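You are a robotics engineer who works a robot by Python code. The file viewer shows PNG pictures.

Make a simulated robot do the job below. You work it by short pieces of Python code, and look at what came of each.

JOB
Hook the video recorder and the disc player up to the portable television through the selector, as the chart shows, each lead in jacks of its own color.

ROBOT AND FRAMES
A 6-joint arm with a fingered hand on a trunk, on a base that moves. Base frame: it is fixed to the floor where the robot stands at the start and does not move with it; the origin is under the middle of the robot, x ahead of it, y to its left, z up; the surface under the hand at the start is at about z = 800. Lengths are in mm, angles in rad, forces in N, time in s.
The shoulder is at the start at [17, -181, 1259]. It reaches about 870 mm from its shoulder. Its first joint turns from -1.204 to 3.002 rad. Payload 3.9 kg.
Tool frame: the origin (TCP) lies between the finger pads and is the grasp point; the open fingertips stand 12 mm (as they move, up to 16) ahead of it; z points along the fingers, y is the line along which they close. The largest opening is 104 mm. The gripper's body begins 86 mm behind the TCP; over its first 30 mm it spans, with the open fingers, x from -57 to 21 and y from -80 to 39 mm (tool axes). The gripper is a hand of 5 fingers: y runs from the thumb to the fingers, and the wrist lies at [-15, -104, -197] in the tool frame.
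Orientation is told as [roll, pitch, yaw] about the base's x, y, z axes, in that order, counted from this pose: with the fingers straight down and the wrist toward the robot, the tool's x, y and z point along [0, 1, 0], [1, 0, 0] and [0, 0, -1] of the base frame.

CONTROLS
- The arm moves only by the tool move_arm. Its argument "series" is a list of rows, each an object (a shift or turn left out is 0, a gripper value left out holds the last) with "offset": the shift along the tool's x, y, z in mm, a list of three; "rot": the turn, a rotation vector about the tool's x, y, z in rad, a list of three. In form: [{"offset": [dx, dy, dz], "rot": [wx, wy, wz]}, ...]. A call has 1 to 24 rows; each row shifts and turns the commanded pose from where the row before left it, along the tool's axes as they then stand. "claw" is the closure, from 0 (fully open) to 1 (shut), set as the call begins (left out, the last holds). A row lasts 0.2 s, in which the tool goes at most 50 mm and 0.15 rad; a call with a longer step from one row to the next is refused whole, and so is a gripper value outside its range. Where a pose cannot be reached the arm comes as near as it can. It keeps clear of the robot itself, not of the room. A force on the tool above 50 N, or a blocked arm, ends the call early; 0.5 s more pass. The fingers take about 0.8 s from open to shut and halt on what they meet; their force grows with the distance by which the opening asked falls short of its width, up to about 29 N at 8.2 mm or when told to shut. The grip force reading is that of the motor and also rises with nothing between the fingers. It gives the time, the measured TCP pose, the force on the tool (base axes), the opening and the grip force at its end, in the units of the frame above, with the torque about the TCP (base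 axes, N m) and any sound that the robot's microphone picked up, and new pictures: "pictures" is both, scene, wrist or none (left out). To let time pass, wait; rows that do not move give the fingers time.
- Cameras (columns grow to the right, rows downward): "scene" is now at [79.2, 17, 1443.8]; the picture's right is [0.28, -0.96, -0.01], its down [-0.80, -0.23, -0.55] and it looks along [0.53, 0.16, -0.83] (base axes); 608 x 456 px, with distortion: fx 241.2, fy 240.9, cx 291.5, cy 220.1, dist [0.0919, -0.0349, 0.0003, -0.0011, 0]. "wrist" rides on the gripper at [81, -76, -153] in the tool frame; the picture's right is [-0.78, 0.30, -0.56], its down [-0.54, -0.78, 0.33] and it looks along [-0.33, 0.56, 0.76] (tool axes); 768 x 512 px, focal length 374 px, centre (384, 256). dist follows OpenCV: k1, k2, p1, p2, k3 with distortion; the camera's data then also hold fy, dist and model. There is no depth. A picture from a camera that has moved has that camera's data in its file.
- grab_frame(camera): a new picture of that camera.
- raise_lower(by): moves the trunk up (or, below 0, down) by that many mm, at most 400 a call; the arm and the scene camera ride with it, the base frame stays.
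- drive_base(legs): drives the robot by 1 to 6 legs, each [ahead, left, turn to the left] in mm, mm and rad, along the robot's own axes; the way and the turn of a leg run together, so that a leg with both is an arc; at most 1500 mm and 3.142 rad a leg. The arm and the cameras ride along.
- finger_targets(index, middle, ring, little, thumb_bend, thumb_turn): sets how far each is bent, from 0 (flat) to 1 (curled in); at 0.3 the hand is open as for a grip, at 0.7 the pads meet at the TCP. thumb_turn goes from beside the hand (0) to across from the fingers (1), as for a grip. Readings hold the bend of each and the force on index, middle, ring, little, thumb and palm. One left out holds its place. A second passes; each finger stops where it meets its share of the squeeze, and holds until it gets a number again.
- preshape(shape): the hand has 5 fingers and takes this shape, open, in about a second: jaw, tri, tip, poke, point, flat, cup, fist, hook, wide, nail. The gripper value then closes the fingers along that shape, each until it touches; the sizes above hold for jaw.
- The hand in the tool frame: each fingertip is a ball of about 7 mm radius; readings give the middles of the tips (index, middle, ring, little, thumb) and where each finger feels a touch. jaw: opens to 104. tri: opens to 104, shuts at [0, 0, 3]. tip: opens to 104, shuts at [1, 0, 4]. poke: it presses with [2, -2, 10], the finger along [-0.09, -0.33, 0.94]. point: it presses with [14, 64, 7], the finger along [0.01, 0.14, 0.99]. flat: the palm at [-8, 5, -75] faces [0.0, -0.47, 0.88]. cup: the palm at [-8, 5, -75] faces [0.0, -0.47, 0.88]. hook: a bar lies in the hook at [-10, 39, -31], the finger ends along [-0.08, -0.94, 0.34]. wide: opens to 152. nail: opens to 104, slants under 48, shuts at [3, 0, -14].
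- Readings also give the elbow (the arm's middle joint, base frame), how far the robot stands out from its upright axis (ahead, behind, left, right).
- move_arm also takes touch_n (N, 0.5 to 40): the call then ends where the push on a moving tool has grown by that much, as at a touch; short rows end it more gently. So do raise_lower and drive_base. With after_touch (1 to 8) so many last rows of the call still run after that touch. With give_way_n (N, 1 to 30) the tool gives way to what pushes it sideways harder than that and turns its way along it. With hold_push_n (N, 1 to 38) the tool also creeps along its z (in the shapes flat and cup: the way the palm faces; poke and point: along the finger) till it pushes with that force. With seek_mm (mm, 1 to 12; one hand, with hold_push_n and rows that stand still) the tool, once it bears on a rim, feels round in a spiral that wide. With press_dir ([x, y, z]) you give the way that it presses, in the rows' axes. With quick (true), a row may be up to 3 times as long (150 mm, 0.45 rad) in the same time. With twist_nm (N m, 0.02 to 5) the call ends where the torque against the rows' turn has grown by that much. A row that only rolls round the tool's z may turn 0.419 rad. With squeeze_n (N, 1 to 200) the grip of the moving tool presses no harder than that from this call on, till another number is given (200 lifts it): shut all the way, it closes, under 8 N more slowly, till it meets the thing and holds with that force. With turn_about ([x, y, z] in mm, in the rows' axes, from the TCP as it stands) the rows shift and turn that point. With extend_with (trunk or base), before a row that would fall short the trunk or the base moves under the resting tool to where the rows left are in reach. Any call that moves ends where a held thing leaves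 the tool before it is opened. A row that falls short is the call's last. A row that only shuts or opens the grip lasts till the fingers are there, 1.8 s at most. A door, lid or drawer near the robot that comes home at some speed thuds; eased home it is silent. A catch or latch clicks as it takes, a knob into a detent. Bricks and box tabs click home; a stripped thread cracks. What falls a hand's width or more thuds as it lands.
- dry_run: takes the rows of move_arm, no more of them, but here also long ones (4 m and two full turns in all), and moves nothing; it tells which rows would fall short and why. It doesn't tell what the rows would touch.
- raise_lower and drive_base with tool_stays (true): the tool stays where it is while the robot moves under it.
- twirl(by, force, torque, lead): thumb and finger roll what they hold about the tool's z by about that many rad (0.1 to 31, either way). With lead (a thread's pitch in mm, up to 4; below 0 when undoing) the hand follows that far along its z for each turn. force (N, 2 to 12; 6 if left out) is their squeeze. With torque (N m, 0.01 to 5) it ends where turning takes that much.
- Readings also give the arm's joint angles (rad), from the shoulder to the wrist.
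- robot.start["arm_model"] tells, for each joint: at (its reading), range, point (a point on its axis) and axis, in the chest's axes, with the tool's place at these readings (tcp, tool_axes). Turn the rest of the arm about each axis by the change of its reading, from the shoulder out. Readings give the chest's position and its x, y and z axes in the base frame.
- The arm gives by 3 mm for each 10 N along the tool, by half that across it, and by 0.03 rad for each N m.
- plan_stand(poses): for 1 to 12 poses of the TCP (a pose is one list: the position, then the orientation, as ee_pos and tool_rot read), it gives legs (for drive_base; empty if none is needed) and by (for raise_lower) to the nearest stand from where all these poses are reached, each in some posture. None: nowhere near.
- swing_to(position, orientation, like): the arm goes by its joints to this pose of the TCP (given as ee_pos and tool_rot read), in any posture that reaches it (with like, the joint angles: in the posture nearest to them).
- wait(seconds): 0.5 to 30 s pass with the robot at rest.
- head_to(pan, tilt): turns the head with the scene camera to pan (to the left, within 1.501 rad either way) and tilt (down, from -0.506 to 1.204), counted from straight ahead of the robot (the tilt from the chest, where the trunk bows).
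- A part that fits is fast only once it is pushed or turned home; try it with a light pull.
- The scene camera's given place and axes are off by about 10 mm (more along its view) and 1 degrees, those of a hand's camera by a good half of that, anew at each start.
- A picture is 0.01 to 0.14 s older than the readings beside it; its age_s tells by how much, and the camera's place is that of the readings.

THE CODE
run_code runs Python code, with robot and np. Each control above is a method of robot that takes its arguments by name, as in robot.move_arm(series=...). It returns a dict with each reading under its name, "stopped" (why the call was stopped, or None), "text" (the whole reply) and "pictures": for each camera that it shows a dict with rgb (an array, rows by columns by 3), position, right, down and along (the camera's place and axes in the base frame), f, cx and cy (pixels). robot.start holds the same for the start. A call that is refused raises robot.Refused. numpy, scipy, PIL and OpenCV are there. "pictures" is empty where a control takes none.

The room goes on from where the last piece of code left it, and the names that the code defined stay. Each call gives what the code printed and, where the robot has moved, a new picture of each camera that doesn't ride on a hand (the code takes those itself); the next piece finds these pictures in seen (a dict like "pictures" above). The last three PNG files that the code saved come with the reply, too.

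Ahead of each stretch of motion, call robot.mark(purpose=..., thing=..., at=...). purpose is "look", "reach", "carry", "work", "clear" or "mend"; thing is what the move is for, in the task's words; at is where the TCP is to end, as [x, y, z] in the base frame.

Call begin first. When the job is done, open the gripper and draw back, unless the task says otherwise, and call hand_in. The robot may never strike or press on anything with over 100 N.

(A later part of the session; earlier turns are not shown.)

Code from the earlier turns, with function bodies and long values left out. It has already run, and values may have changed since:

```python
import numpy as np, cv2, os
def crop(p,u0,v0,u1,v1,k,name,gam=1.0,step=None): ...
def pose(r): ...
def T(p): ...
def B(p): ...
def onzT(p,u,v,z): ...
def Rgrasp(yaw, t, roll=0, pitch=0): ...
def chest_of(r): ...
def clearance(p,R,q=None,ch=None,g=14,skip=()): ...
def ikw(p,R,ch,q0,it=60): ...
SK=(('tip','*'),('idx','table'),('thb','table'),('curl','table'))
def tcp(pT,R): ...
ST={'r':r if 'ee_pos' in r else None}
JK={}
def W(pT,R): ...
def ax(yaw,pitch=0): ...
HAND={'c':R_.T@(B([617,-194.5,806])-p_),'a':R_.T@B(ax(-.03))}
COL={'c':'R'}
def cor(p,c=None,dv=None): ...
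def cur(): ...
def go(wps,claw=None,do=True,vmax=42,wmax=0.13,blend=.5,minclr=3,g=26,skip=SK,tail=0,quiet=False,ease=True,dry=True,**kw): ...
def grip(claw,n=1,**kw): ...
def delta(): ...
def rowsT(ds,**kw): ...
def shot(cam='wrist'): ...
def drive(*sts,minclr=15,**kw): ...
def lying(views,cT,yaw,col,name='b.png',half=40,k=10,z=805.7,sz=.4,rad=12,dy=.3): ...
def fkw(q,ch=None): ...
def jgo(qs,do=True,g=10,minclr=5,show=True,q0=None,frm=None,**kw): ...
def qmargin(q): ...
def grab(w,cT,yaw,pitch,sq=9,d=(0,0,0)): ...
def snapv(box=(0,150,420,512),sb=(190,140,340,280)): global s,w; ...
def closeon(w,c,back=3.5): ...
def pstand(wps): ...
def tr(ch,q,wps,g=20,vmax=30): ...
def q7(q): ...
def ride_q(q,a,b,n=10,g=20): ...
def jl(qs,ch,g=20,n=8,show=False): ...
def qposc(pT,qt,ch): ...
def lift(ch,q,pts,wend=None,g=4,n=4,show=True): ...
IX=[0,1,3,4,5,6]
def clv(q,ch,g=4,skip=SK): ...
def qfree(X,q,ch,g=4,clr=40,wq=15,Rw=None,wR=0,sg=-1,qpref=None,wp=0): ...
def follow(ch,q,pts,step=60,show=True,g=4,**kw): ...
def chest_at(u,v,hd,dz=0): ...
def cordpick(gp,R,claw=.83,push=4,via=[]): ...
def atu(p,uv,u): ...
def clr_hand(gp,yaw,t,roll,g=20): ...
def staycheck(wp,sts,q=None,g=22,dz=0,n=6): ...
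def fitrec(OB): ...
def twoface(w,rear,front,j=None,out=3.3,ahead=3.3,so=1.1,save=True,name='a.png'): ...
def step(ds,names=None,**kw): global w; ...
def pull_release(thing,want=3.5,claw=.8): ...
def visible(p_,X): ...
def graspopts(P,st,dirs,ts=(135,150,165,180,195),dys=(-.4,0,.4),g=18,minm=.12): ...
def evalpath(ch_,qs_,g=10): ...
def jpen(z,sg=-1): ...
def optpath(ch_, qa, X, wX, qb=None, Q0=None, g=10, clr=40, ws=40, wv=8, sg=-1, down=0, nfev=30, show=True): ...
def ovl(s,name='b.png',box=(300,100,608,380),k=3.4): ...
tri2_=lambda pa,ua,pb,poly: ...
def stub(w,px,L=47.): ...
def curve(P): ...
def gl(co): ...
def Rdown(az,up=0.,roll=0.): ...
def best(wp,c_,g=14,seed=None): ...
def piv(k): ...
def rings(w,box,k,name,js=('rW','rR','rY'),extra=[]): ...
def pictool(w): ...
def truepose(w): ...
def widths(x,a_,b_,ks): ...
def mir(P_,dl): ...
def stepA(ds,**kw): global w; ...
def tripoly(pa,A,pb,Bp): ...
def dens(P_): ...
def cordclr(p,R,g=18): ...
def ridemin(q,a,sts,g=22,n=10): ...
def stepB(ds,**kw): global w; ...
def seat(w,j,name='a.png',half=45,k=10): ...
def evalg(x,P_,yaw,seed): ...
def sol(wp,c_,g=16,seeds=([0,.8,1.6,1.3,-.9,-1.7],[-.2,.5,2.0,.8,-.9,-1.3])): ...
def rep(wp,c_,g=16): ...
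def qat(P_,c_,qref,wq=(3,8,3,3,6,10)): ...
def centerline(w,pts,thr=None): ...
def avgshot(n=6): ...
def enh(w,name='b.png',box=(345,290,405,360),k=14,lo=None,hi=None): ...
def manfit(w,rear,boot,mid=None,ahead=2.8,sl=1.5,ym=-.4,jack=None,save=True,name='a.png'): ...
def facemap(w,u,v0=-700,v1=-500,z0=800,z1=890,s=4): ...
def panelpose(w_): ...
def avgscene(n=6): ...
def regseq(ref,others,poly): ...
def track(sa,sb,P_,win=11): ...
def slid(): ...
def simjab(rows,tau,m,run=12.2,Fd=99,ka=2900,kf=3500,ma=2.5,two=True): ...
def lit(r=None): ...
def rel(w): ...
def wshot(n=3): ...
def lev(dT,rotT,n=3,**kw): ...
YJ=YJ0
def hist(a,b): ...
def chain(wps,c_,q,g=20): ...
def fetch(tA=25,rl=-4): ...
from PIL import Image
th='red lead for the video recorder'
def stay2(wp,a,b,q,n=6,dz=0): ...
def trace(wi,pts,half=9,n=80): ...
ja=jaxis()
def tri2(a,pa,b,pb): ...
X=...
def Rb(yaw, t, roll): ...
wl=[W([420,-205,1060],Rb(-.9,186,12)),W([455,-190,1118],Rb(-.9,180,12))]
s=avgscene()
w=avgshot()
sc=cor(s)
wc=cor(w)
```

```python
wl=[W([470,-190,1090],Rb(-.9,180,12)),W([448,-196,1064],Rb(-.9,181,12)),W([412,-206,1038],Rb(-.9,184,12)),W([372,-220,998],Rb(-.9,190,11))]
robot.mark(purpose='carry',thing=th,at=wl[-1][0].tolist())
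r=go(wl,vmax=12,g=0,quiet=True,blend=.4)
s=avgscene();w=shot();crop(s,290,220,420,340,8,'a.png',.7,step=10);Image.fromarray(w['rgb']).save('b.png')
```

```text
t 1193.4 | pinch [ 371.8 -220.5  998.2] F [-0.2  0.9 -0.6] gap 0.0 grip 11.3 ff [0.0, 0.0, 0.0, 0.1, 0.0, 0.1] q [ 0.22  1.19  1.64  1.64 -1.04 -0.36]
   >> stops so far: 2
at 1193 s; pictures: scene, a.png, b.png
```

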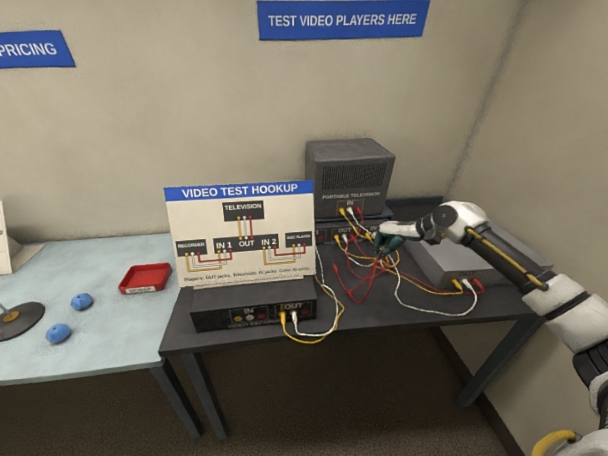

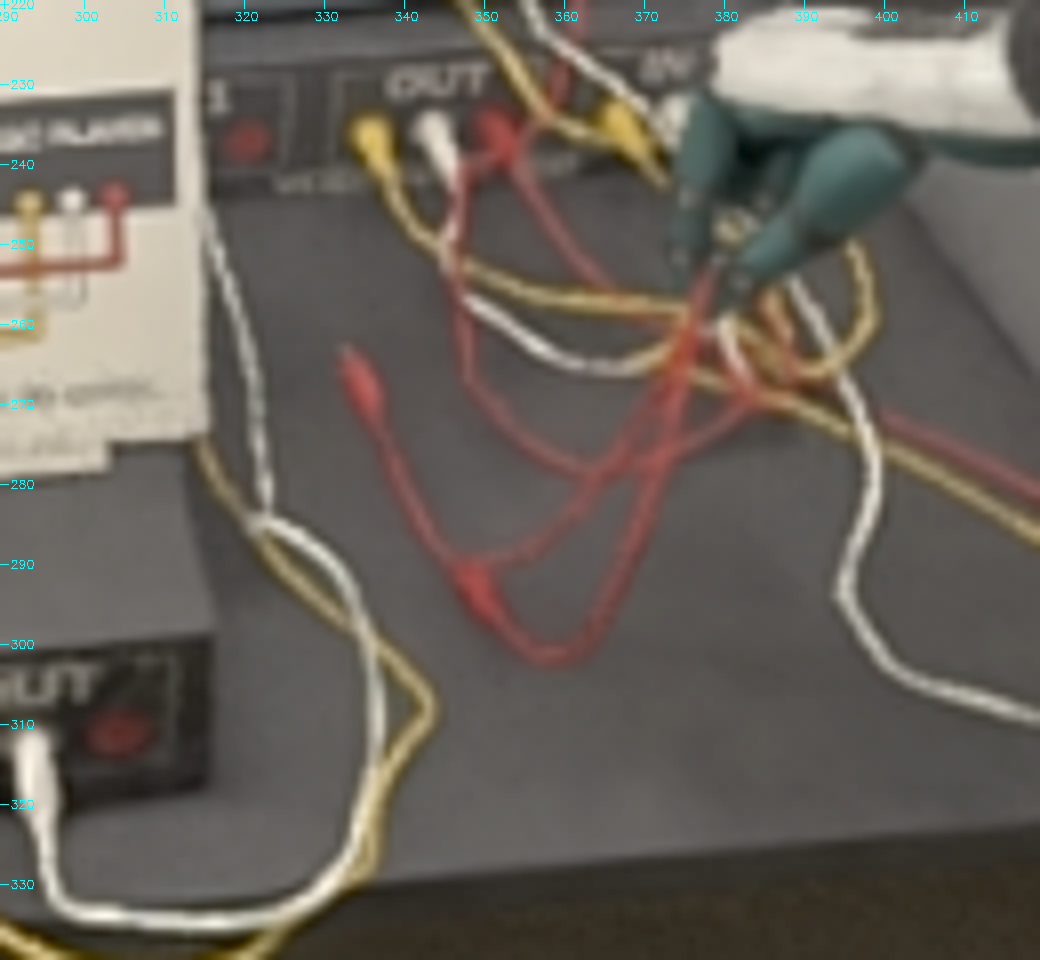

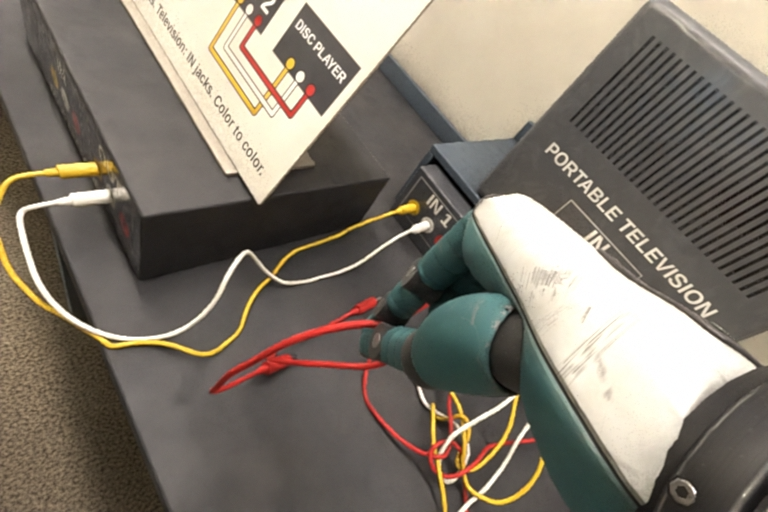

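```python
ch=chest_of(ST['r']);qn=np.array(ST['r']['joint angles'])
for ori in [[(-.95,196,11),(-1.0,200,10),(-1.0,200,8),(-.95,198,5)],[(-1.0,195,8),(-1.1,196,3),(-1.1,195,0),(-1.05,193,-2)]]:
    wl=[W(x,Rb(*o)) for x,o in zip([(320,-258,978),(270,-282,945),(258,-290,890),(255,-292,835)],ori)];q_=chain(wl,ch,qn,g=0);print()
print(onzT(s,349,293,805.7))
for yw_ in (.3,.5,.7): print(rep(W([405,-175,807.3],Rgrasp(yw_,132.5)),ch),rep(W([405,-175,807.3],Rgrasp(yw_,132.5,-4)),ch))
```

```text
[ 320. -258.  978.] 2.6 [-0.38  1.75  1.5   2.72 -0.67 -0.97] 0.14 (205.0, 'curl', 'disc') (212.0, 'curl', 'chart')
     [ 270. -282.  945.] 52.3 [-0.54  1.79  1.43  2.86 -0.68 -1.19] 0.0 (184.0, 'palm', 'disc') (221.0, 'curl', 'p_dY')
     [ 258. -290.  890.] 98.9 [-0.59  1.68  1.38  2.86 -0.75 -1.23] 0.0 (156.0, 'palm', 'disc') (193.0, 'palm', 'p_dY')
     [ 255. -292.  835.] 0.0 [-0.32  1.32  1.45  2.19 -0.79 -0.85] 0.67 (145.0, 'palm', 'disc') (170.0, 'palm', 'p_dY')

     [ 320. -258.  978.] 16.8 [-0.47  1.87  1.53  2.8  -0.55 -0.93] 0.06 (206.0, 'curl', 'disc') (212.0, 'curl', 'chart')
     [ 270. -282.  945.] 72.3 [-0.53  1.88  1.56  2.8  -0.44 -0.87] 0.06 (187.0, 'curl', 'disc') (226.0, 'curl', 'p_dY')
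     [ 258. -290.  890.] 24.1 [-0.69  1.83  1.54  2.8  -0.42 -0.94] 0.06 (160.0, 'palm', 'disc') (199.0, 'curl', 'p_dY')
     [ 255. -292.  835.] 164.8 [-1.03  2.05  1.28  2.86 -0.58 -1.5 ] 0.0 (151.0, 'palm', 'disc') (181.0, 'palm', 'p_dY')

[ 406.886 -171.857  805.7  ]
([0.33, 0.72, 1.17, 1.62, -1.15, -2.36], (96.0, 'palm', 'chart')) ([0.29, 0.71, 1.25, 1.54, -1.12, -2.32], (39.0, 'palm', 'table'))
([0.54, 0.68, 0.88, 1.58, -1.42, -2.61], (111.0, 'wrist', 'disc')) ([0.47, 0.69, 1.0, 1.55, -1.37, -2.57], (100.0, 'palm', 'chart'))
None ([0.81, 0.62, 0.49, 1.37, -1.6, -2.93], (104.0, 'wrist', 'disc'))
at 1193 s; pictures: none, as the robot has not moved
```

```python
X=[(345,-238,990),(310,-255,972),(272,-274,945),(258,-282,890),(254,-284,838)]
Ql=optpath(ch,qn,X,2.,Q0=[q7([.35,1.08,1.35,1.8,-1.5,-.6])]*5,g=0,clr=40,down=100,ws=25,nfev=80)
for q_ in Ql:
    p_,R_=fkw(q_,ch);print(T(R_[:,0]).round(2),round(qmargin(q_),2))
ps=jgo(Ql[:3],do=False,g=0,vmax=16)
```

```text
[ 345. -238.  990.] [ 0.2   1.23  1.62  1.67 -1.15 -0.35] z [-0.1  0.2 -1. ] (180.0, 'curl', 'chart')
    [ 310. -255.  972.] [ 0.15  1.26  1.6   1.71 -1.26 -0.35] z [-0.2  0.1 -1. ] (201.0, 'curl', 'chart')
    [ 272. -274.  945.] [ 0.09  1.27  1.57  1.72 -1.36 -0.35] z [-0.4  0.1 -0.9] (184.0, 'palm', 'table')
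    [ 258. -282.  890.] [ 0.04  1.19  1.49  1.69 -1.33 -0.37] z [-0.4  0.2 -0.9] (124.0, 'palm', 'table')
    [ 254. -284.  838.] [ 0.02  1.09  1.39  1.64 -1.26 -0.39] z [-0.4  0.2 -0.9] (70.0, 'palm', 'table')
[-0.63  0.75  0.2 ] 0.86
[-0.63  0.74  0.25] 0.74
[-0.59  0.74  0.32] 0.65
[-0.51  0.77  0.38] 0.68
[-0.43  0.8   0.41] 0.74
rows 10 [(164.0, 'curl', 'chart', 0), (184.0, 'palm', 'table', 9), (193.0, 'curl', 'disc', 9), (204.0, 'idx', 'rec', 0)]
   [ 355.   -231.    993.     -0.89    7.    -14.  ] [ 0.21  1.21  1.62  1.66 -1.11 -0.36]
   [ 331.   -245.    982.     -0.87    1.    -12.  ] [ 0.18  1.25  1.61  1.68 -1.2  -0.35]
   [ 307.   -257.    969.     -0.85   -5.    -10.  ] [ 0.15  1.26  1.6   1.71 -1.27 -0.35]
   [ 284.   -268.    953.     -0.83  -10.     -7.  ] [ 0.11  1.27  1.58  1.72 -1.33 -0.35]
   [ 272.   -274.    945.     -0.82  -12.     -6.  ] [ 0.09  1.27  1.57  1.72 -1.36 -0.35]
every row is in reach
at 1193 s; pictures: scene
```

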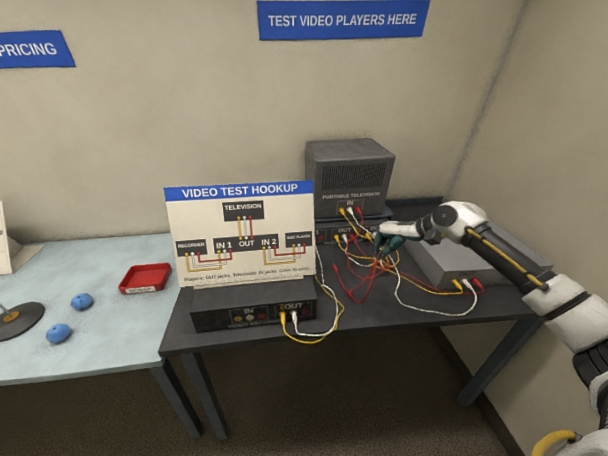

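```python
robot.mark(purpose='carry',thing=th,at=fkw(Ql[-1],ch)[0].tolist())
r=jgo(Ql[:3],g=0,vmax=16,show=False)
s=avgscene();w=shot();crop(s,300,240,430,350,8,'a.png',.7,step=10);Image.fromarray(w['rgb']).save('b.png')
```

```text
rows 10 [(164.0, 'curl', 'chart', 0), (184.0, 'palm', 'table', 9), (193.0, 'curl', 'disc', 9), (204.0, 'idx', 'rec', 0)]
t 1195.9 | pinch [ 272.9 -272.2  943.2] F [ 0.7 -0.5 -0.1] gap 0.0 grip 11.9 ff [0.0, 0.0, 0.0, 0.1, 0.1, 0.0] q [ 0.06  1.3   1.61  1.74 -1.32 -0.33]
   >> stops so far: 2
at 1196 s; pictures: scene, a.png, b.png
```

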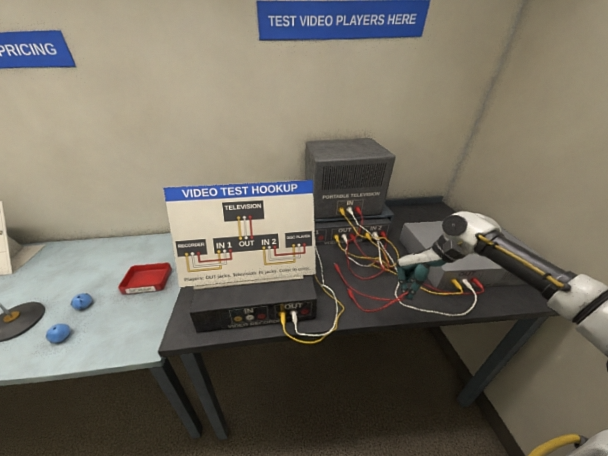

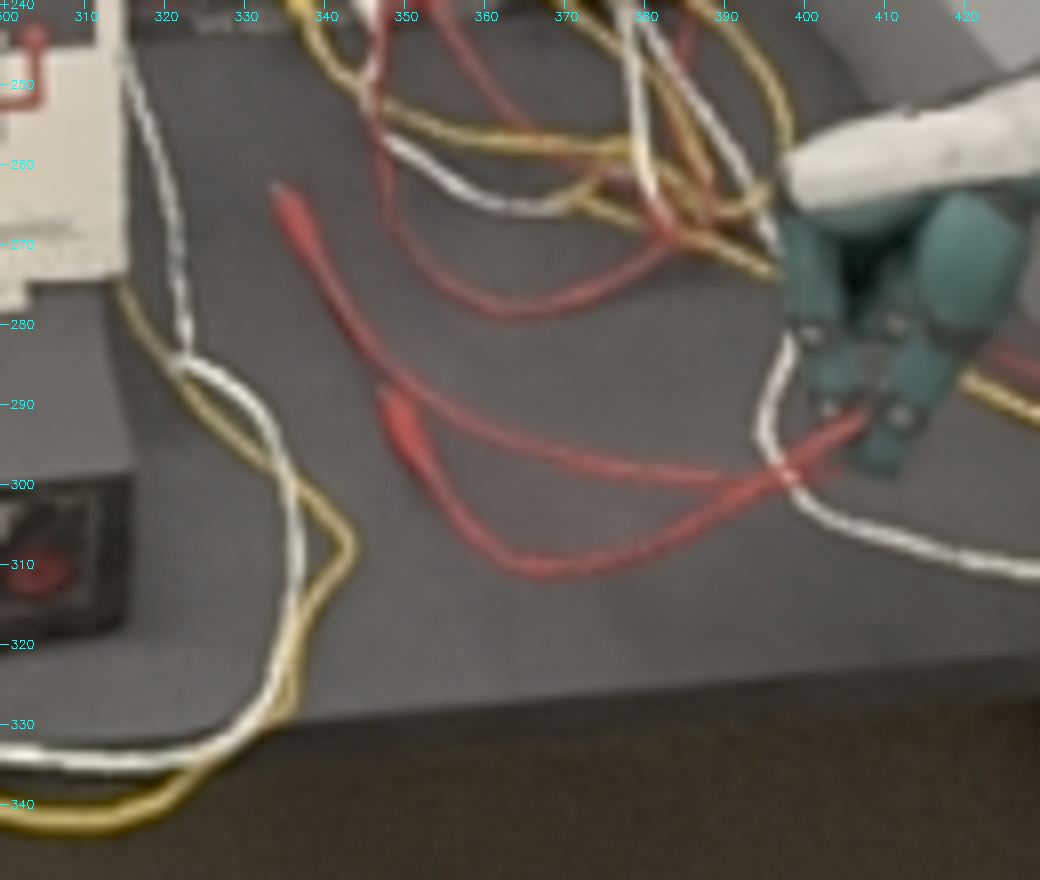

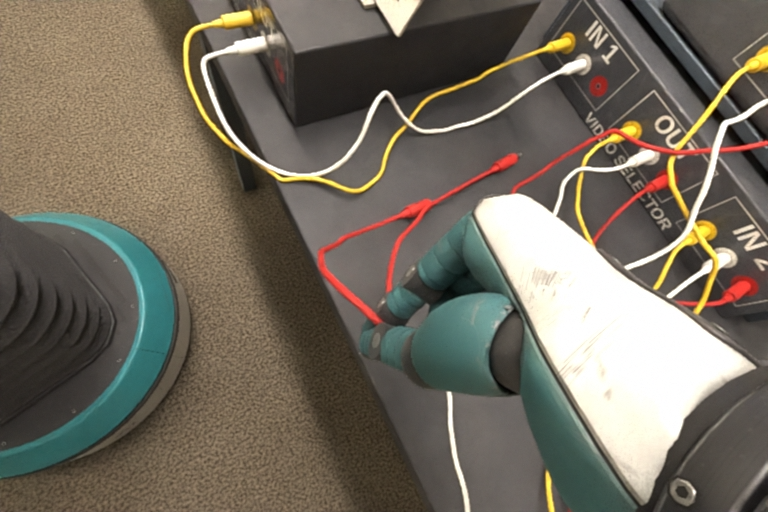

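```python
qn=np.array(ST['r']['joint angles'])
X=[(264,-298,925),(256,-315,890),(256,-318,832)]
Ql=optpath(ch,qn,X,2.,Q0=[q7([.1,1.2,1.45,1.7,-1.35,-.4])]*3,g=0,clr=40,down=100,ws=25,nfev=80)
r=jgo(Ql,g=0,vmax=16,show=False)
s=avgscene();w=shot();crop(s,300,240,430,350,8,'a.png',.7,step=10);Image.fromarray(w['rgb']).save('b.png')
```

```text
[ 264. -298.  925.] [ 0.04  1.28  1.53  1.71 -1.34 -0.34] z [-0.4  0.1 -0.9] (162.0, 'palm', 'table')
    [ 256. -315.  890.] [ 0.02  1.23  1.44  1.67 -1.32 -0.35] z [-0.4  0.1 -0.9] (124.0, 'palm', 'table')
    [ 256. -318.  832.] [ 0.01  1.11  1.33  1.61 -1.23 -0.37] z [-0.4  0.2 -0.9] (66.0, 'palm', 'table')
rows 10 [(66.0, 'palm', 'table', 9), (114.0, 'palm', 'disc', 9), (142.0, 'palm', 'p_dY', 9), (223.0, 'curl', 'rec', 0)]
t 1198.4 | pinch [ 254.6 -317.8  832.5] F [-0.4  0.3  0.7] gap 0.0 grip 11.7 ff [0.0, 0.0, 0.1, 0.0, 0.0, 0.1] q [-0.02  1.13  1.36  1.63 -1.21 -0.35]
   >> stops so far: 2
at 1198 s; pictures: scene, a.png, b.png
```

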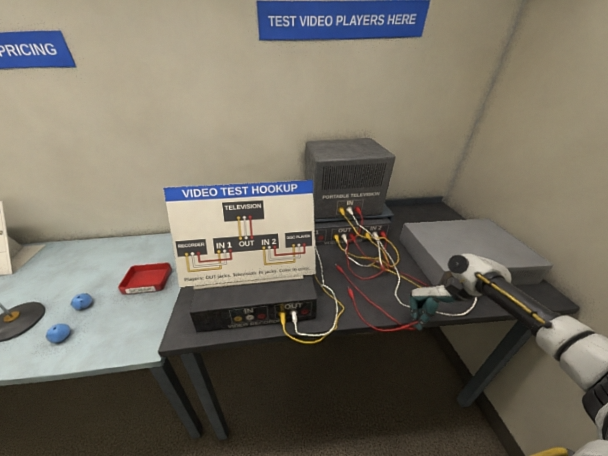

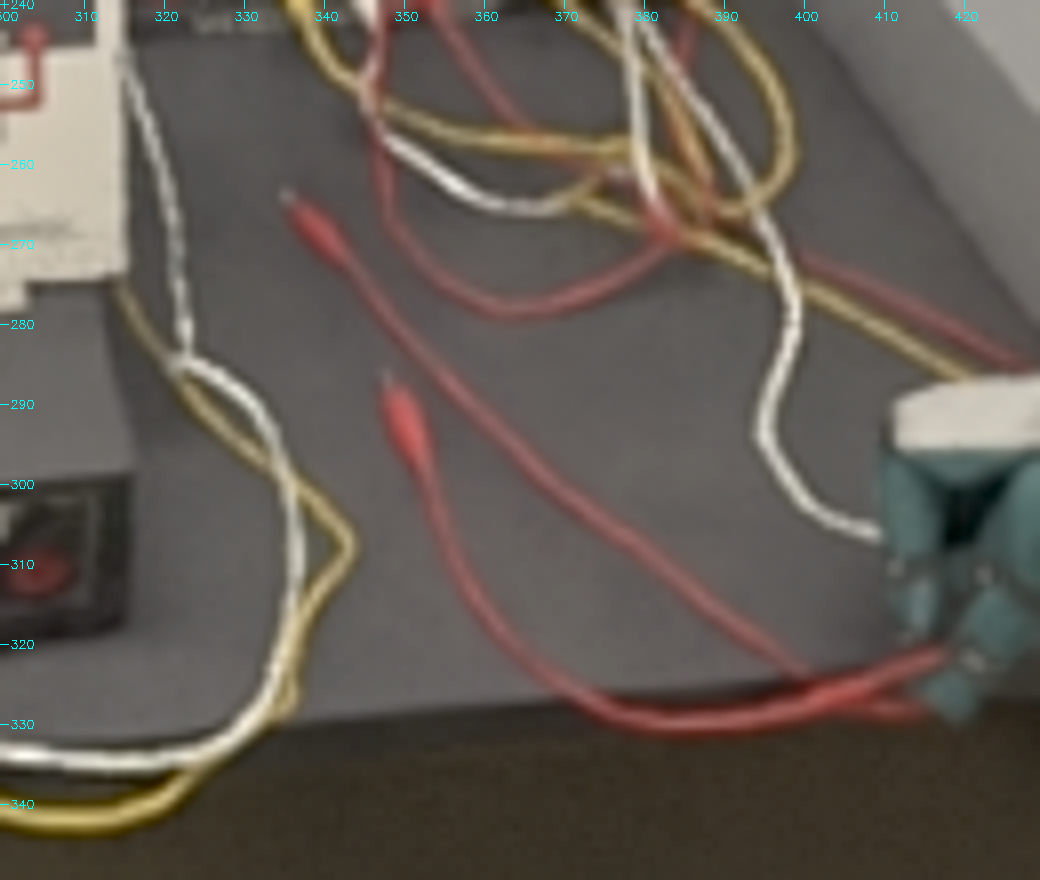

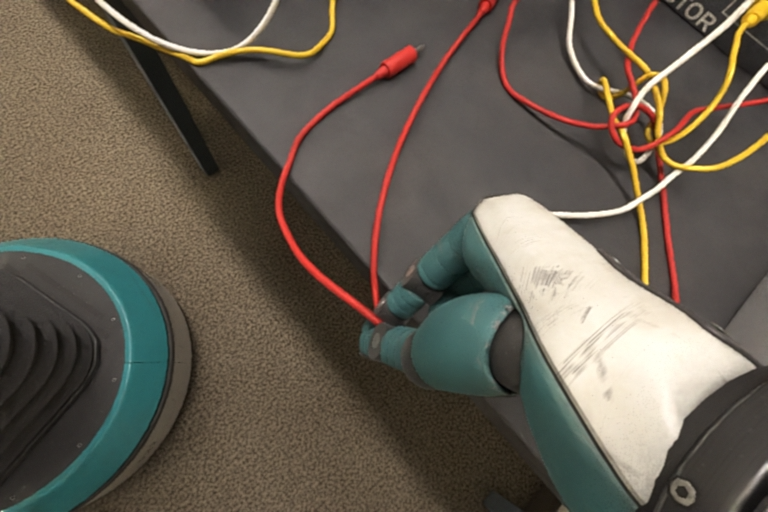

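```python
p_,R_=cur()
robot.mark(purpose='clear',thing=th,at=(p_+[0,0,50]).tolist())
r=grip(.72)
r=rowsT([T(-R_[:,2])*d for d in (10,18,17)])
s=avgscene();w=shot();crop(s,300,240,430,350,8,'a.png',.7,step=10);Image.fromarray(w['rgb']).save('b.png')
```

```text
t 1199.8 | pinch [ 254.6 -317.5  832.6] F [-0.2 -0.4 -0.3] gap 32.0 grip 0.0 ff [0.0, 0.0, 0.1, 0.0, 0.0, 0.1] q [-0.02  1.13  1.36  1.63 -1.21 -0.35]
   >> stops so far: 2
t 1200.9 | pinch [ 272.4 -328.3  872.9] F [ 0.1 -0.3 -0.4] gap 31.3 grip 0.1 ff [0.0, 0.1, 0.1, 0.1, 0.0, 0.0] q [ 0.07  1.17  1.34  1.64 -1.3  -0.33]
   >> stops so far: 2
at 1201 s; pictures: scene, a.png, b.png
```

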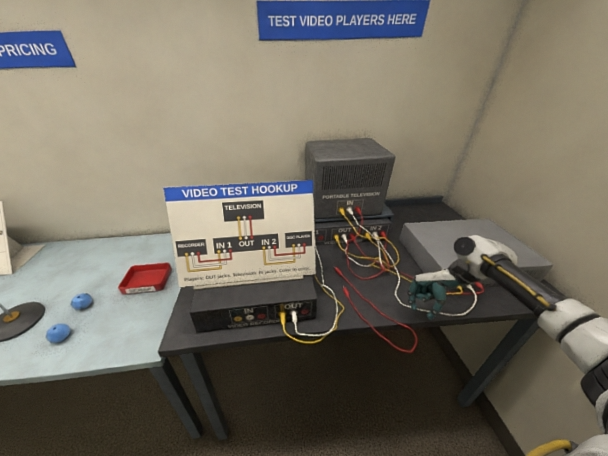

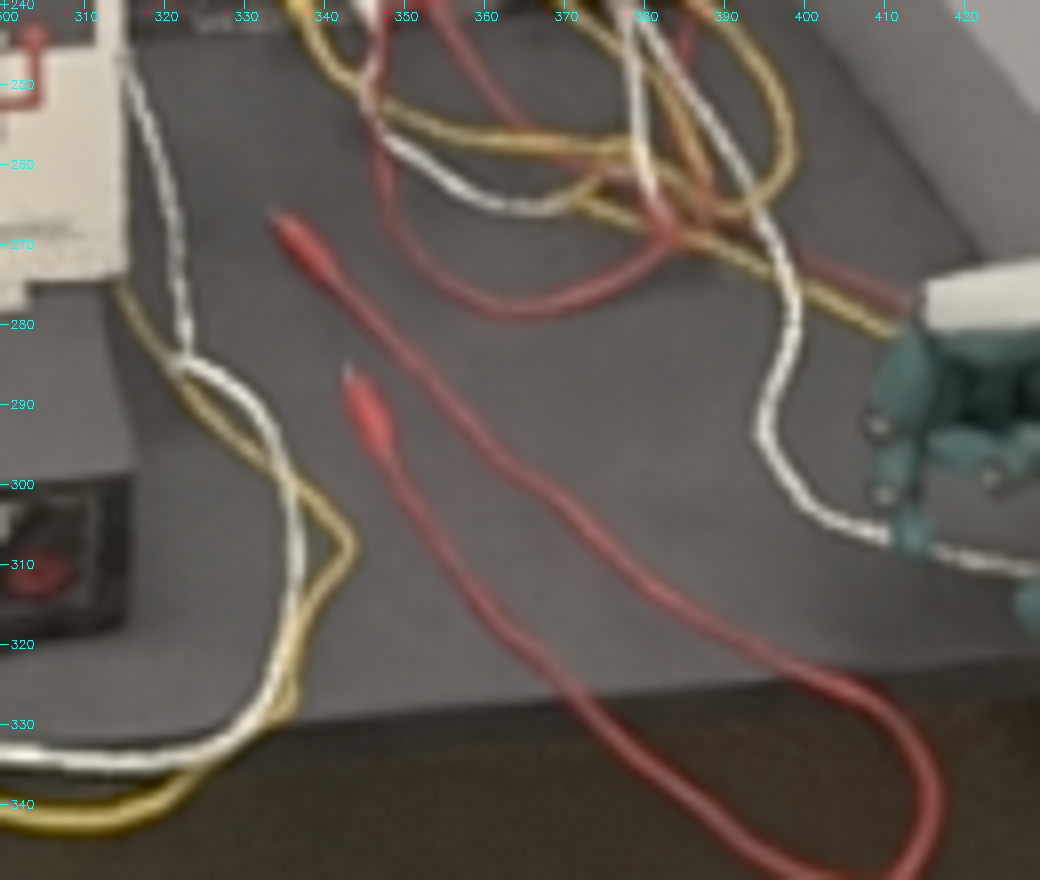

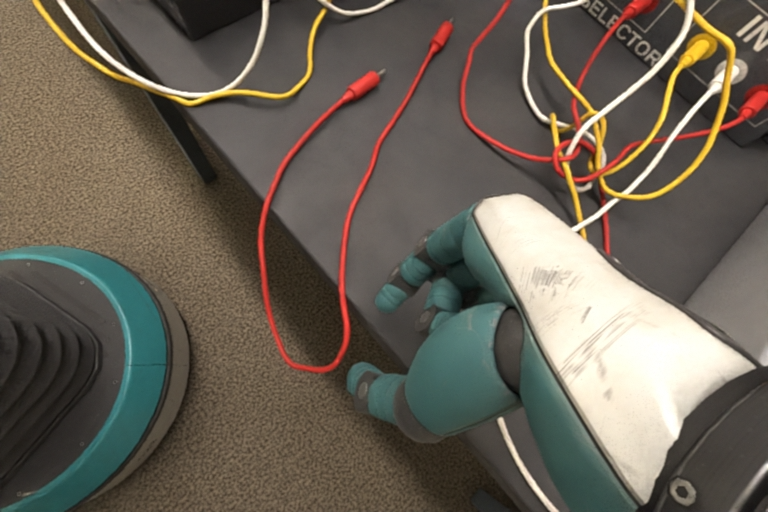

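```python
ST['est']=pose(ST['r'])
a1,a2=onzT(w,384,71,805.7),onzT(w,345,98,805.7);print(a1,a2);cH,yH=lying([w],onzT(w,364,85,805.7),np.arctan2(*(a1-a2)[[1,0]]),'R',name='a.png')
a1,a2=onzT(w,452,18,805.7),onzT(w,431,55,805.7);print(a1,a2);cT_,yT=lying([w],onzT(w,442,37,805.7),np.arctan2(*(a1-a2)[[1,0]]),'R',name='b.png')
print([onzT(w,*x,802).round().tolist() for x in [(400,112),(380,145),(365,185),(349,220),(310,135),(280,175),(312,50),(295,92)]])
ch=chest_of(ST['r'])
for ro in (0,-4): print(rep(W([*cH[:2],807.3],Rgrasp(yH,132.5,ro)),ch))
```

```text
[ 438.504 -161.726  805.7  ] [ 392.116 -164.507  805.7  ]
lying [ 412.9 -163.   805.8] yaw 0.081 pitch -0.013 n [54]
[ 535.782 -150.841  805.7  ] [ 486.859 -172.232  805.7  ]
lying [ 510.8 -161.3  805.7] yaw 0.384 pitch 0.002 n [52]
[[424.0, -200.0, 802.0], [388.0, -215.0, 802.0], [354.0, -235.0, 802.0], [325.0, -251.0, 802.0], [348.0, -174.0, 802.0], [307.0, -189.0, 802.0], [403.0, -106.0, 802.0], [364.0, -134.0, 802.0]]
([0.21, 0.68, 1.38, 1.45, -0.91, -2.05], (41.0, 'palm', 'table'))
([0.2, 0.66, 1.42, 1.33, -0.91, -2.0], (39.0, 'palm', 'table'))
at 1201 s; pictures: a.png, b.png
```

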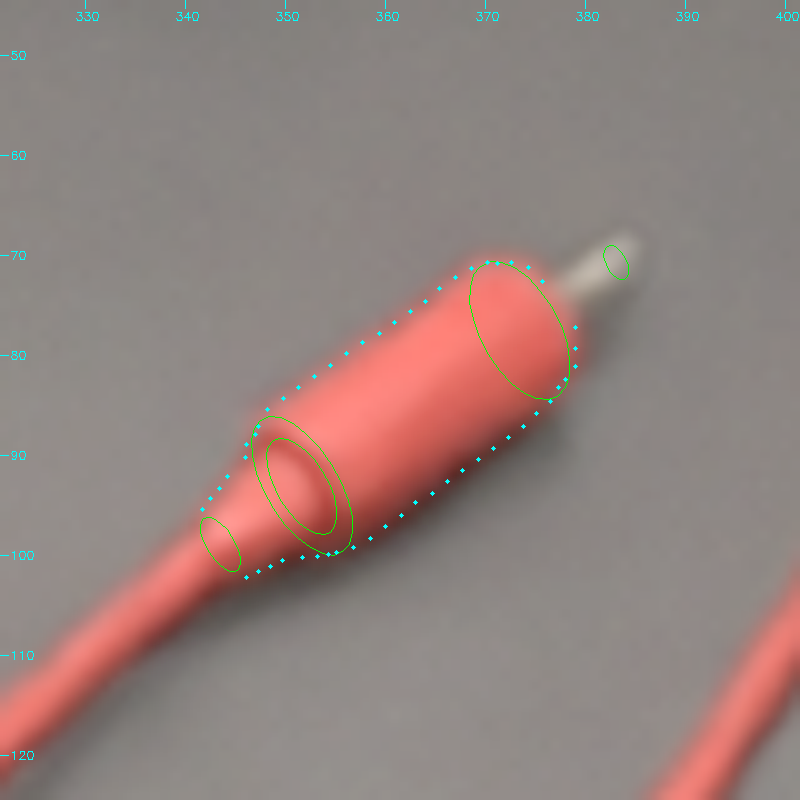

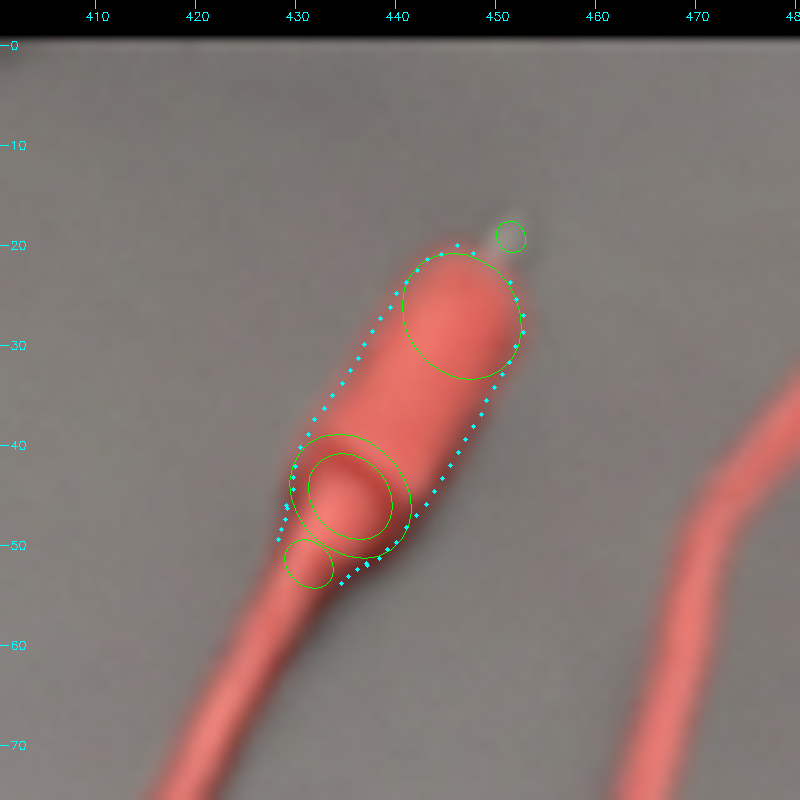

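```python
j='i1R';COL['c']='R'
for st in [(-18,1,.3),(-45,0,.28),(-50,-10,.25),(-50,-20,.2)]:
    c_=chest_at(*st);print(st)
    sd=q7([0,.8,1.9,1.2,-.9,-1.7])
    wl=[W([470,-190,890],Rgrasp(.36,140,-6)),W([508,-162,830],Rgrasp(yT,134,0)),W([508,-162,807.3],Rgrasp(yT,132.5,0)),W([570,-140,835],Rgrasp(.2,135,0)),W(JK[j]-38*ja,Rgrasp(YJ,135,0)),W(JK[j]-17*ja,Rgrasp(YJ,135,0))]
    q_=sd
    for wp in wl:
        q_,e=ikw(*wp,c_,q_,it=150);print('   ',round(e,1),q_[IX].round(2),[z for z in clearance(*wp,q_,c_,16,SK) if z[2]!='table'][0],cordclr(*wp))
hist(874,895)
```

```text
(-18, 1, 0.3)
    0.0 [-0.42  1.34  2.14  1.57 -0.54 -1.61] (94.0, 'palm', 'chart') (62, 'tip', 'red1')
    0.0 [-0.12  0.81  1.85  1.54 -0.91 -1.98] (82.0, 'curl', 'rec') (9, 'thb', 'red1')
    0.0 [-0.12  0.75  1.79  1.55 -0.91 -2.08] (83.0, 'curl', 'rec') (2, 'thb', 'red1')
    0.0 [ 0.08  0.58  1.76  1.2  -0.99 -1.76] (56.0, 'curl', 'rec') (6, 'thb', 'red1')
    0.0 [ 0.27  0.41  1.59  0.92 -0.99 -1.63] (5.0, 'idx', 'p_i1W') (18, 'flange', 'red1')
    0.0 [ 0.35  0.4   1.49  0.94 -1.   -1.68] (-1.0, 'idx', 'p_i1W') (14, 'flange', 'red1')
(-45, 0, 0.28)
    0.0 [-0.15  1.02  2.04  1.46 -0.92 -1.67] (94.0, 'palm', 'chart') (62, 'tip', 'red1')
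    0.0 [ 0.03  0.7   1.74  1.48 -1.04 -2.01] (82.0, 'curl', 'rec') (9, 'thb', 'red1')
    0.0 [ 0.02  0.66  1.68  1.49 -1.02 -2.11] (83.0, 'curl', 'rec') (2, 'thb', 'red1')
    0.0 [ 0.21  0.51  1.63  1.18 -1.07 -1.83] (56.0, 'curl', 'rec') (6, 'thb', 'red1')
    0.0 [ 0.39  0.36  1.45  0.92 -1.02 -1.72] (5.0, 'idx', 'p_i1W') (18, 'flange', 'red1')
    0.0 [ 0.47  0.35  1.33  0.93 -1.02 -1.77] (-1.0, 'idx', 'p_i1W') (14, 'flange', 'red1')
(-50, -10, 0.25)
    0.0 [-0.03  0.85  2.02  1.35 -1.11 -1.67] (94.0, 'palm', 'chart') (62, 'tip', 'red1')
    0.0 [ 0.1   0.61  1.71  1.39 -1.13 -2.01] (82.0, 'curl', 'rec') (9, 'thb', 'red1')
    0.0 [ 0.09  0.58  1.65  1.41 -1.1  -2.11] (83.0, 'curl', 'rec') (2, 'thb', 'red1')
    0.0 [ 0.27  0.43  1.59  1.11 -1.12 -1.86] (56.0, 'curl', 'rec') (6, 'thb', 'red1')
    0.0 [ 0.45  0.29  1.39  0.88 -1.04 -1.75] (5.0, 'idx', 'p_i1W') (18, 'flange', 'red1')
    0.0 [ 0.53  0.28  1.28  0.89 -1.03 -1.8 ] (-1.0, 'idx', 'p_i1W') (14, 'flange', 'red1')
(-50, -20, 0.2)
    0.0 [ 0.08  0.66  2.    1.24 -1.28 -1.7 ] (94.0, 'palm', 'chart') (62, 'tip', 'red1')
    0.0 [ 0.17  0.49  1.69  1.3  -1.22 -2.02] (82.0, 'curl', 'rec') (9, 'thb', 'red1')
    0.0 [ 0.16  0.47  1.63  1.31 -1.18 -2.11] (83.0, 'curl', 'rec') (2, 'thb', 'red1')
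    0.0 [ 0.33  0.32  1.55  1.04 -1.18 -1.89] (56.0, 'curl', 'rec') (6, 'thb', 'red1')
    0.0 [ 0.5   0.2   1.34  0.82 -1.06 -1.79] (5.0, 'idx', 'p_i1W') (18, 'flange', 'red1')
    0.0 [ 0.58  0.2   1.22  0.83 -1.04 -1.84] (-1.0, 'idx', 'p_i1W') (14, 'flange', 'red1')
877 W293 [ 649 -136  809] y 0.41 t 132 r -4 [ 0.5   0.45  1.16  1.26 -1.22 -2.3 ] b [-20  -3] 0.3 -1 g 9.5 6.0
878 W294 [ 638 -133  825] y 0.42 t 132 r -4 [ 0.44  0.47  1.3   1.25 -1.23 -2.2 ] b [-20  -3] 0.3 -1 g 3.6 8.1
881 W295 [639 -93 847] y -0.02 t 134 r 6 [ 0.29  0.33  1.58  0.91 -0.93 -1.61] b [-20  -3] 0.3 -1 g 3.5 8.1
882 W296 [648 -93 844] y -0.02 t 134 r 6 [ 0.33  0.32  1.52  0.93 -0.93 -1.64] b [-20  -3] 0.3 -1 g 5.6 8.4
883 W297 [652 -93 845] y -0.02 t 134 r 6 [ 0.34  0.32  1.51  0.93 -0.93 -1.65] b [-20  -3] 0.3 -1 g 10.4 7.3
884 W298 [656 -93 844] y -0.02 t 134 r 7 [ 0.36  0.32  1.48  0.94 -0.93 -1.66] b [-20  -3] 0.3 0 g 11.6 6.4
885 W299 [658 -94 847] y -0.02 t 134 r 7 [ 0.37  0.32  1.47  0.94 -0.94 -1.66] b [-20  -3] 0.3 0 g 12.1 6.4
886 W300 [662 -92 848] y -0.02 t 134 r 6 [ 0.38  0.32  1.46  0.94 -0.94 -1.66] b [-20  -3] 0.3 0 g 12.6 6.2
888 W301 [657 -93 849] y -0.02 t 133 r 6 [ 0.36  0.32  1.5   0.93 -0.94 -1.65] b [-20  -3] 0.3 -2 g 6.3 2.6
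890 W302 [654 -95 840] y -0.02 t 134 r 6 [ 0.35  0.32  1.48  0.94 -0.92 -1.67] b [-20  -3] 0.3 -2 g 0.0 16.0
894 W303 [655 -93 841] y -0.02 t 134 r 7 [ 0.35  0.32  1.48  0.94 -0.92 -1.66] b [-20  -3] 0.3 -1 g 0.1 18.0
at 1201 s; pictures: none, as the robot has not moved
```

```python
Ist=(-45,0,.28);cI=chest_at(*Ist);ch=chest_of(ST['r'])
qI,e=ikw(*W([472,-205,885],Rgrasp(.3,140,-8)),cI,q7([-.15,1.02,2.04,1.46,-.92,-1.67]),it=150);print(qI[IX].round(2),e)
ps=jgo([qI],do=False,g=20)
print(ridemin(qI,(-228,83,.284),[Ist]))
```

```text
[-0.2   1.05  2.05  1.38 -0.86 -1.6 ] 0.006342068244756979
rows 15 [(68.0, 'curl', 'rec', 14), (107.0, 'palm', 'table', 0), (112.0, 'palm', 'disc', 0), (118.0, 'curl', 'p_rW', 14)]
   [ 276.   -315.    866.     -0.93  -11.     -7.  ] [ 0.07  1.14  1.38  1.6  -1.27 -0.48]
   [ 283.   -293.    859.     -0.73   -7.    -16.  ] [ 0.03  1.13  1.49  1.57 -1.21 -0.66]
   [ 289.   -266.    854.     -0.51   -4.    -25.  ] [-0.02  1.11  1.6   1.53 -1.14 -0.84]
   [ 293.  -236.   854.    -0.3   -3.   -34. ] [-0.06  1.1   1.71  1.5  -1.07 -1.03]
   [ 295.   -201.    859.     -0.09   -3.    -44.  ] [-0.11  1.08  1.82  1.46 -1.   -1.22]
   [ 294.   -163.    869.      0.11   -4.    -54.  ] [-0.15  1.07  1.94  1.42 -0.93 -1.4 ]
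   [ 290.   -128.    882.      0.27   -7.    -62.  ] [-0.19  1.06  2.03  1.39 -0.87 -1.56]
every row is in reach
(58.0, 'curl', 'rec')
at 1201 s; pictures: scene
```

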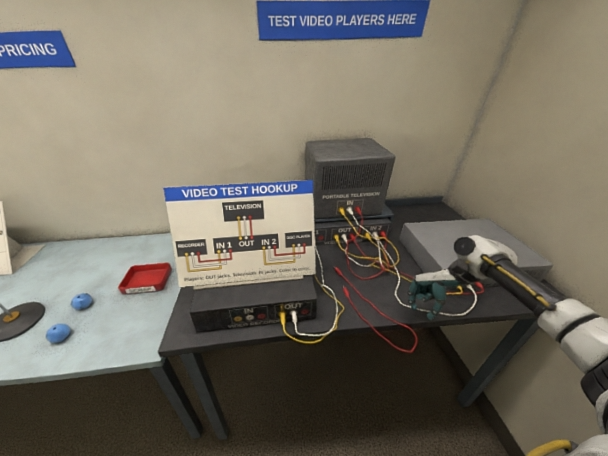

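```python
thT='red plug for selector IN 1'
robot.mark(purpose='reach',thing=thT,at=tcp([508,-162,807.3],Rgrasp(yT,132.5)).tolist())
r=jgo([qI],g=20,show=False,claw=.8)
r=drive(Ist);ST['est']=pose(r)
w=shot();Image.fromarray(w['rgb']).save('a.png');c,yw=lying([w],cT_,yT,'R')
```

```text
rows 15 [(68.0, 'curl', 'rec', 14), (107.0, 'palm', 'table', 0), (112.0, 'palm', 'disc', 0), (118.0, 'curl', 'p_rW', 14)]
t 1204.4 | pinch [ 288.  -120.7  886.6] F [-0.1  0.   0.3] gap 22.0 grip 0.0 ff [0.1, 0.0, 0.0, 0.0, 0.0, 0.0] q [-0.2   1.06  2.07  1.38 -0.86 -1.59]
   >> stops so far: 2
ride (60.0, 'curl', 'rec')
t 1206.5 | pinch [ 470.5 -204.1  885.7] F [ 0.4 -0.8  0.4] gap 22.0 grip 0.1 ff [0.1, 0.1, 0.1, 0.0, 0.1, 0.1] q [-0.2   1.06  2.06  1.38 -0.86 -1.59]
   >> stops so far: 2
   base [-44.   2.] 0.283
lying [ 513.2 -160.3  805.7] yaw 0.392 pitch 0.005 n [51]
at 1207 s; pictures: scene, a.png, b.png
```

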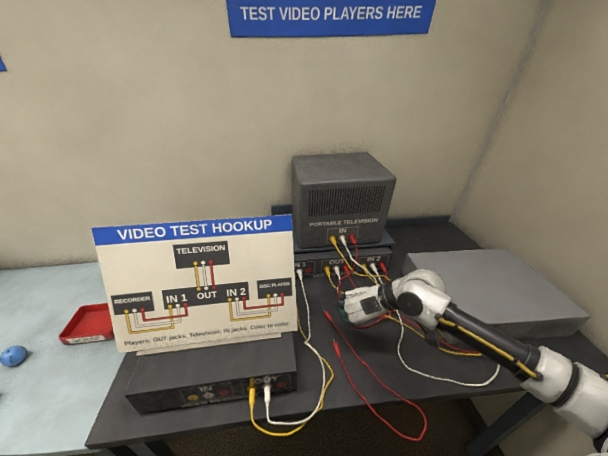

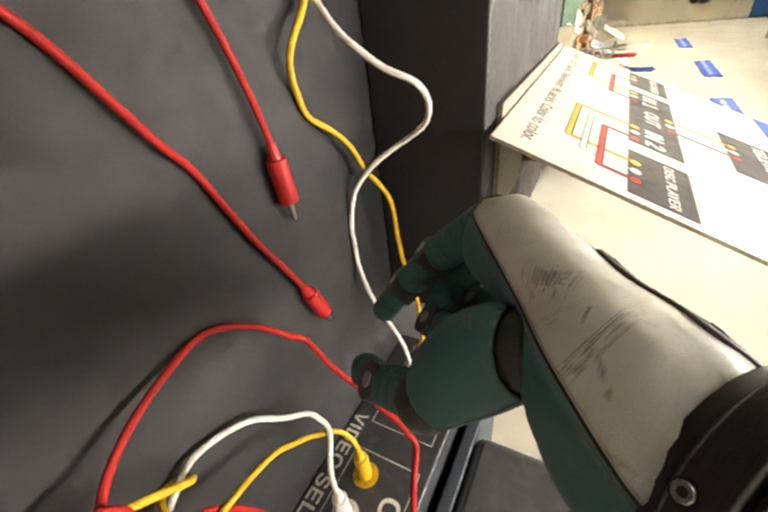

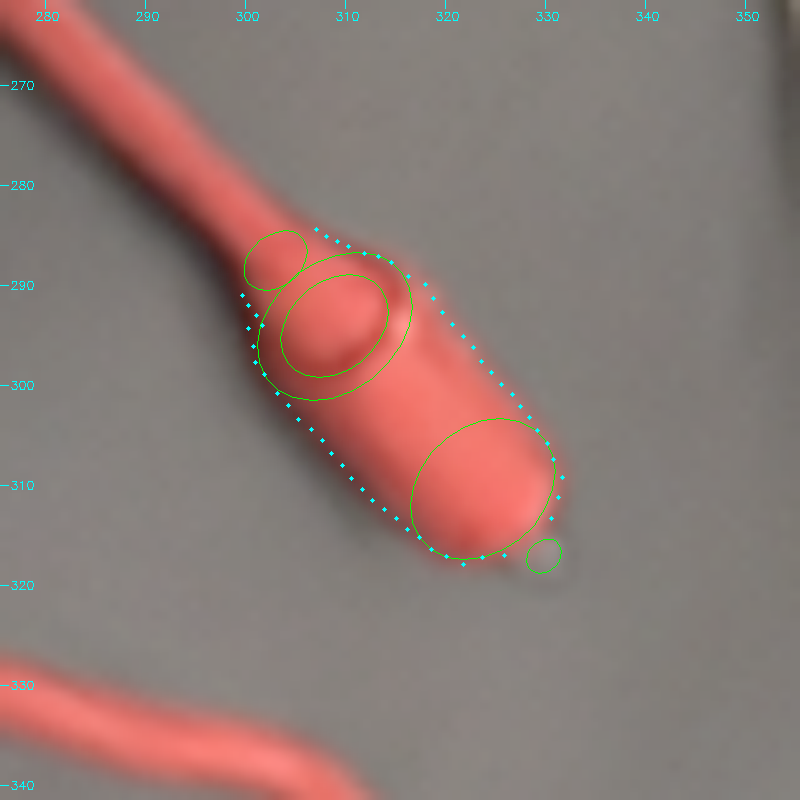

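```python
Rg=Rgrasp(yw,134,-3);gp=c-2.8*ax(yw);gp[2]=807.3
r=go([W(gp+[-16,-4,52],Rg),W(gp+[0,0,22],Rg)],claw=.8,g=20,vmax=26,tail=1,quiet=True)
w=shot();c,yw=lying([w],c,yw,'R');off=T(truepose(w)[0]-cur()[0]);print(off);Image.fromarray(w['rgb']).save('a.png')
```

```text
t 1208.2 | pinch [ 512.1 -160.7  828.7] F [-0.1  0.   0. ] gap 22.0 grip 0.0 ff [0.0, 0.0, 0.0, 0.0, 0.0, 0.0] q [ 0.04  0.68  1.76  1.39 -1.07 -2.  ]
   >> stops so far: 2
lying [ 511.4 -160.5  805.7] yaw 0.393 pitch 0.005 n [50]
[-0.133  0.692 -0.073]
at 1208 s; pictures: scene, b.png, a.png
```

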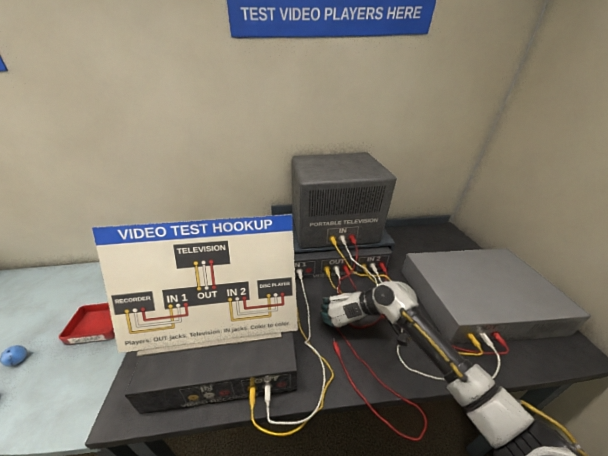

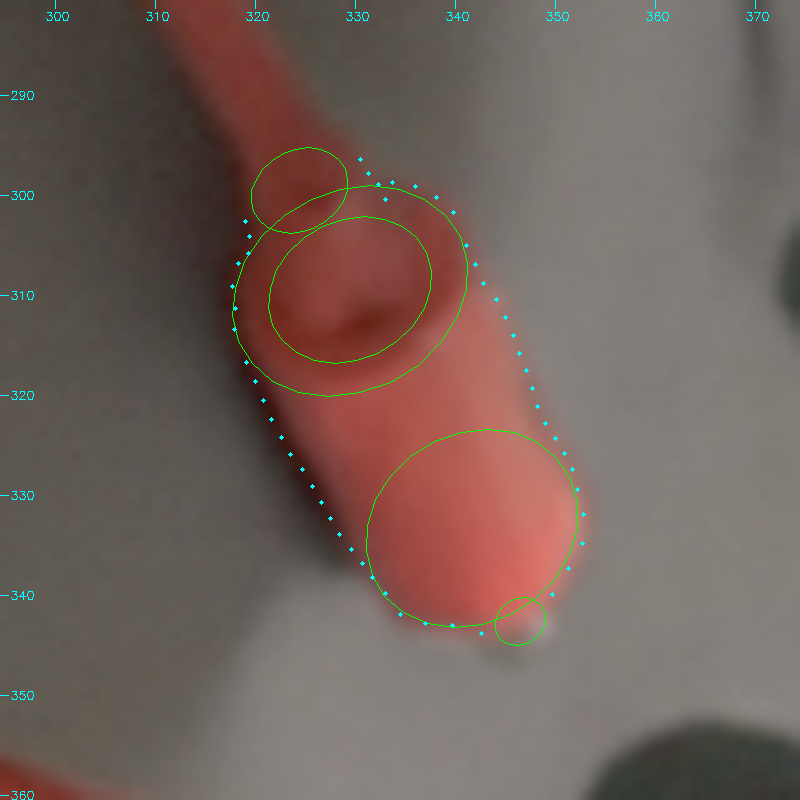

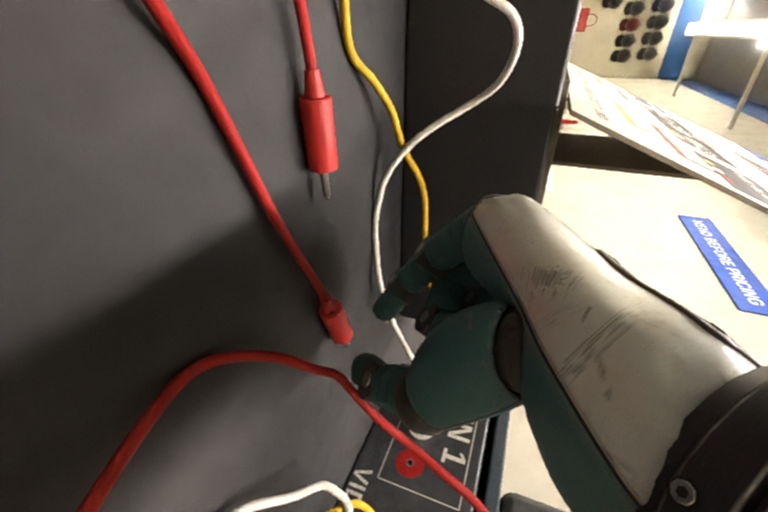

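```python
def take2(cT,yaw,t,thing,back=2.8,roll=-3,zp=806.5,push=4.5,sq=9,claw=.83,purpose='reach'):
    Rg=Rgrasp(yaw,t,roll);gp=np.array(cT)-back*ax(yaw);gp[2]=zp
    robot.mark(purpose=purpose,thing=thing,at=tcp(gp,Rg).tolist())
    wps=[W(gp+[0,0,10],Rg),W(gp,Rg)]
    r=go(wps,claw=claw,vmax=13,tail=1,minclr=0,quiet=True,g=18);ST['est']=wps[-1]
    f=T(r['force'])[2];dz=float(np.clip((f-push)/1.6,-2,2)) if abs(f-push)>1.3 else 0.
    r=rowsT([[0,0,dz],[0,0,0],[0,0,0]],claw=1.0,squeeze_n=sq)
    p,R=cur();c=R.T@(B(cT)-p);a=R.T@B(ax(yaw));HAND.update(c=c,a=a);n=np.array([a[2],0,-a[0]])*(1 if a[0]<0 else -1)
    HAND['c']=c+n*(3.0-delta()[0]);HAND['c'][1]=-.6;print('hand',HAND['c'].round(1),HAND['a'].round(2),delta(),r['fingertips'][0],r['fingertips'][4])
    return r
r=take2(c-off*[1,1,0],yw,132.5,thT)
w=shot();crop(w,330,285,420,375,10,'b.png',.7,step=5)
```

```text
t 1209.3 | pinch [ 509.4 -161.8  809. ] F [-0.3 -1.2  4.4] gap 15.9 grip 0.0 ff [4.7, 0.0, 0.1, 0.0, 0.1, 0.0] q [ 0.02  0.65  1.71  1.41 -1.03 -2.08]
   >> touch: [[3.4, 17.1, 12.1], -, -, -, -]
   >> stops so far: 2
   miss [0.5 0.4 2.5]
t 1211.2 | pinch [ 510.  -160.1  808.7] F [-0.6 -0.   6.7] gap 0.0 grip 9.1 ff [15.9, 0.0, 0.0, 0.0, 10.6, 0.0] q [ 0.02  0.65  1.71  1.41 -1.03 -2.08]
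   >> touch: [[3.3, 6.1, 7.8], -, -, -, [1.2, -8.2, 5.1]]
   >> stops so far: 2
hand [ 0.3 -0.6  8.1] [-0.68 -0.    0.74] (3.0, 2.8) [2.5, 7.7, 5.0] [-0.3, -13.2, 4.3]
at 1211 s; pictures: scene, b.png
```

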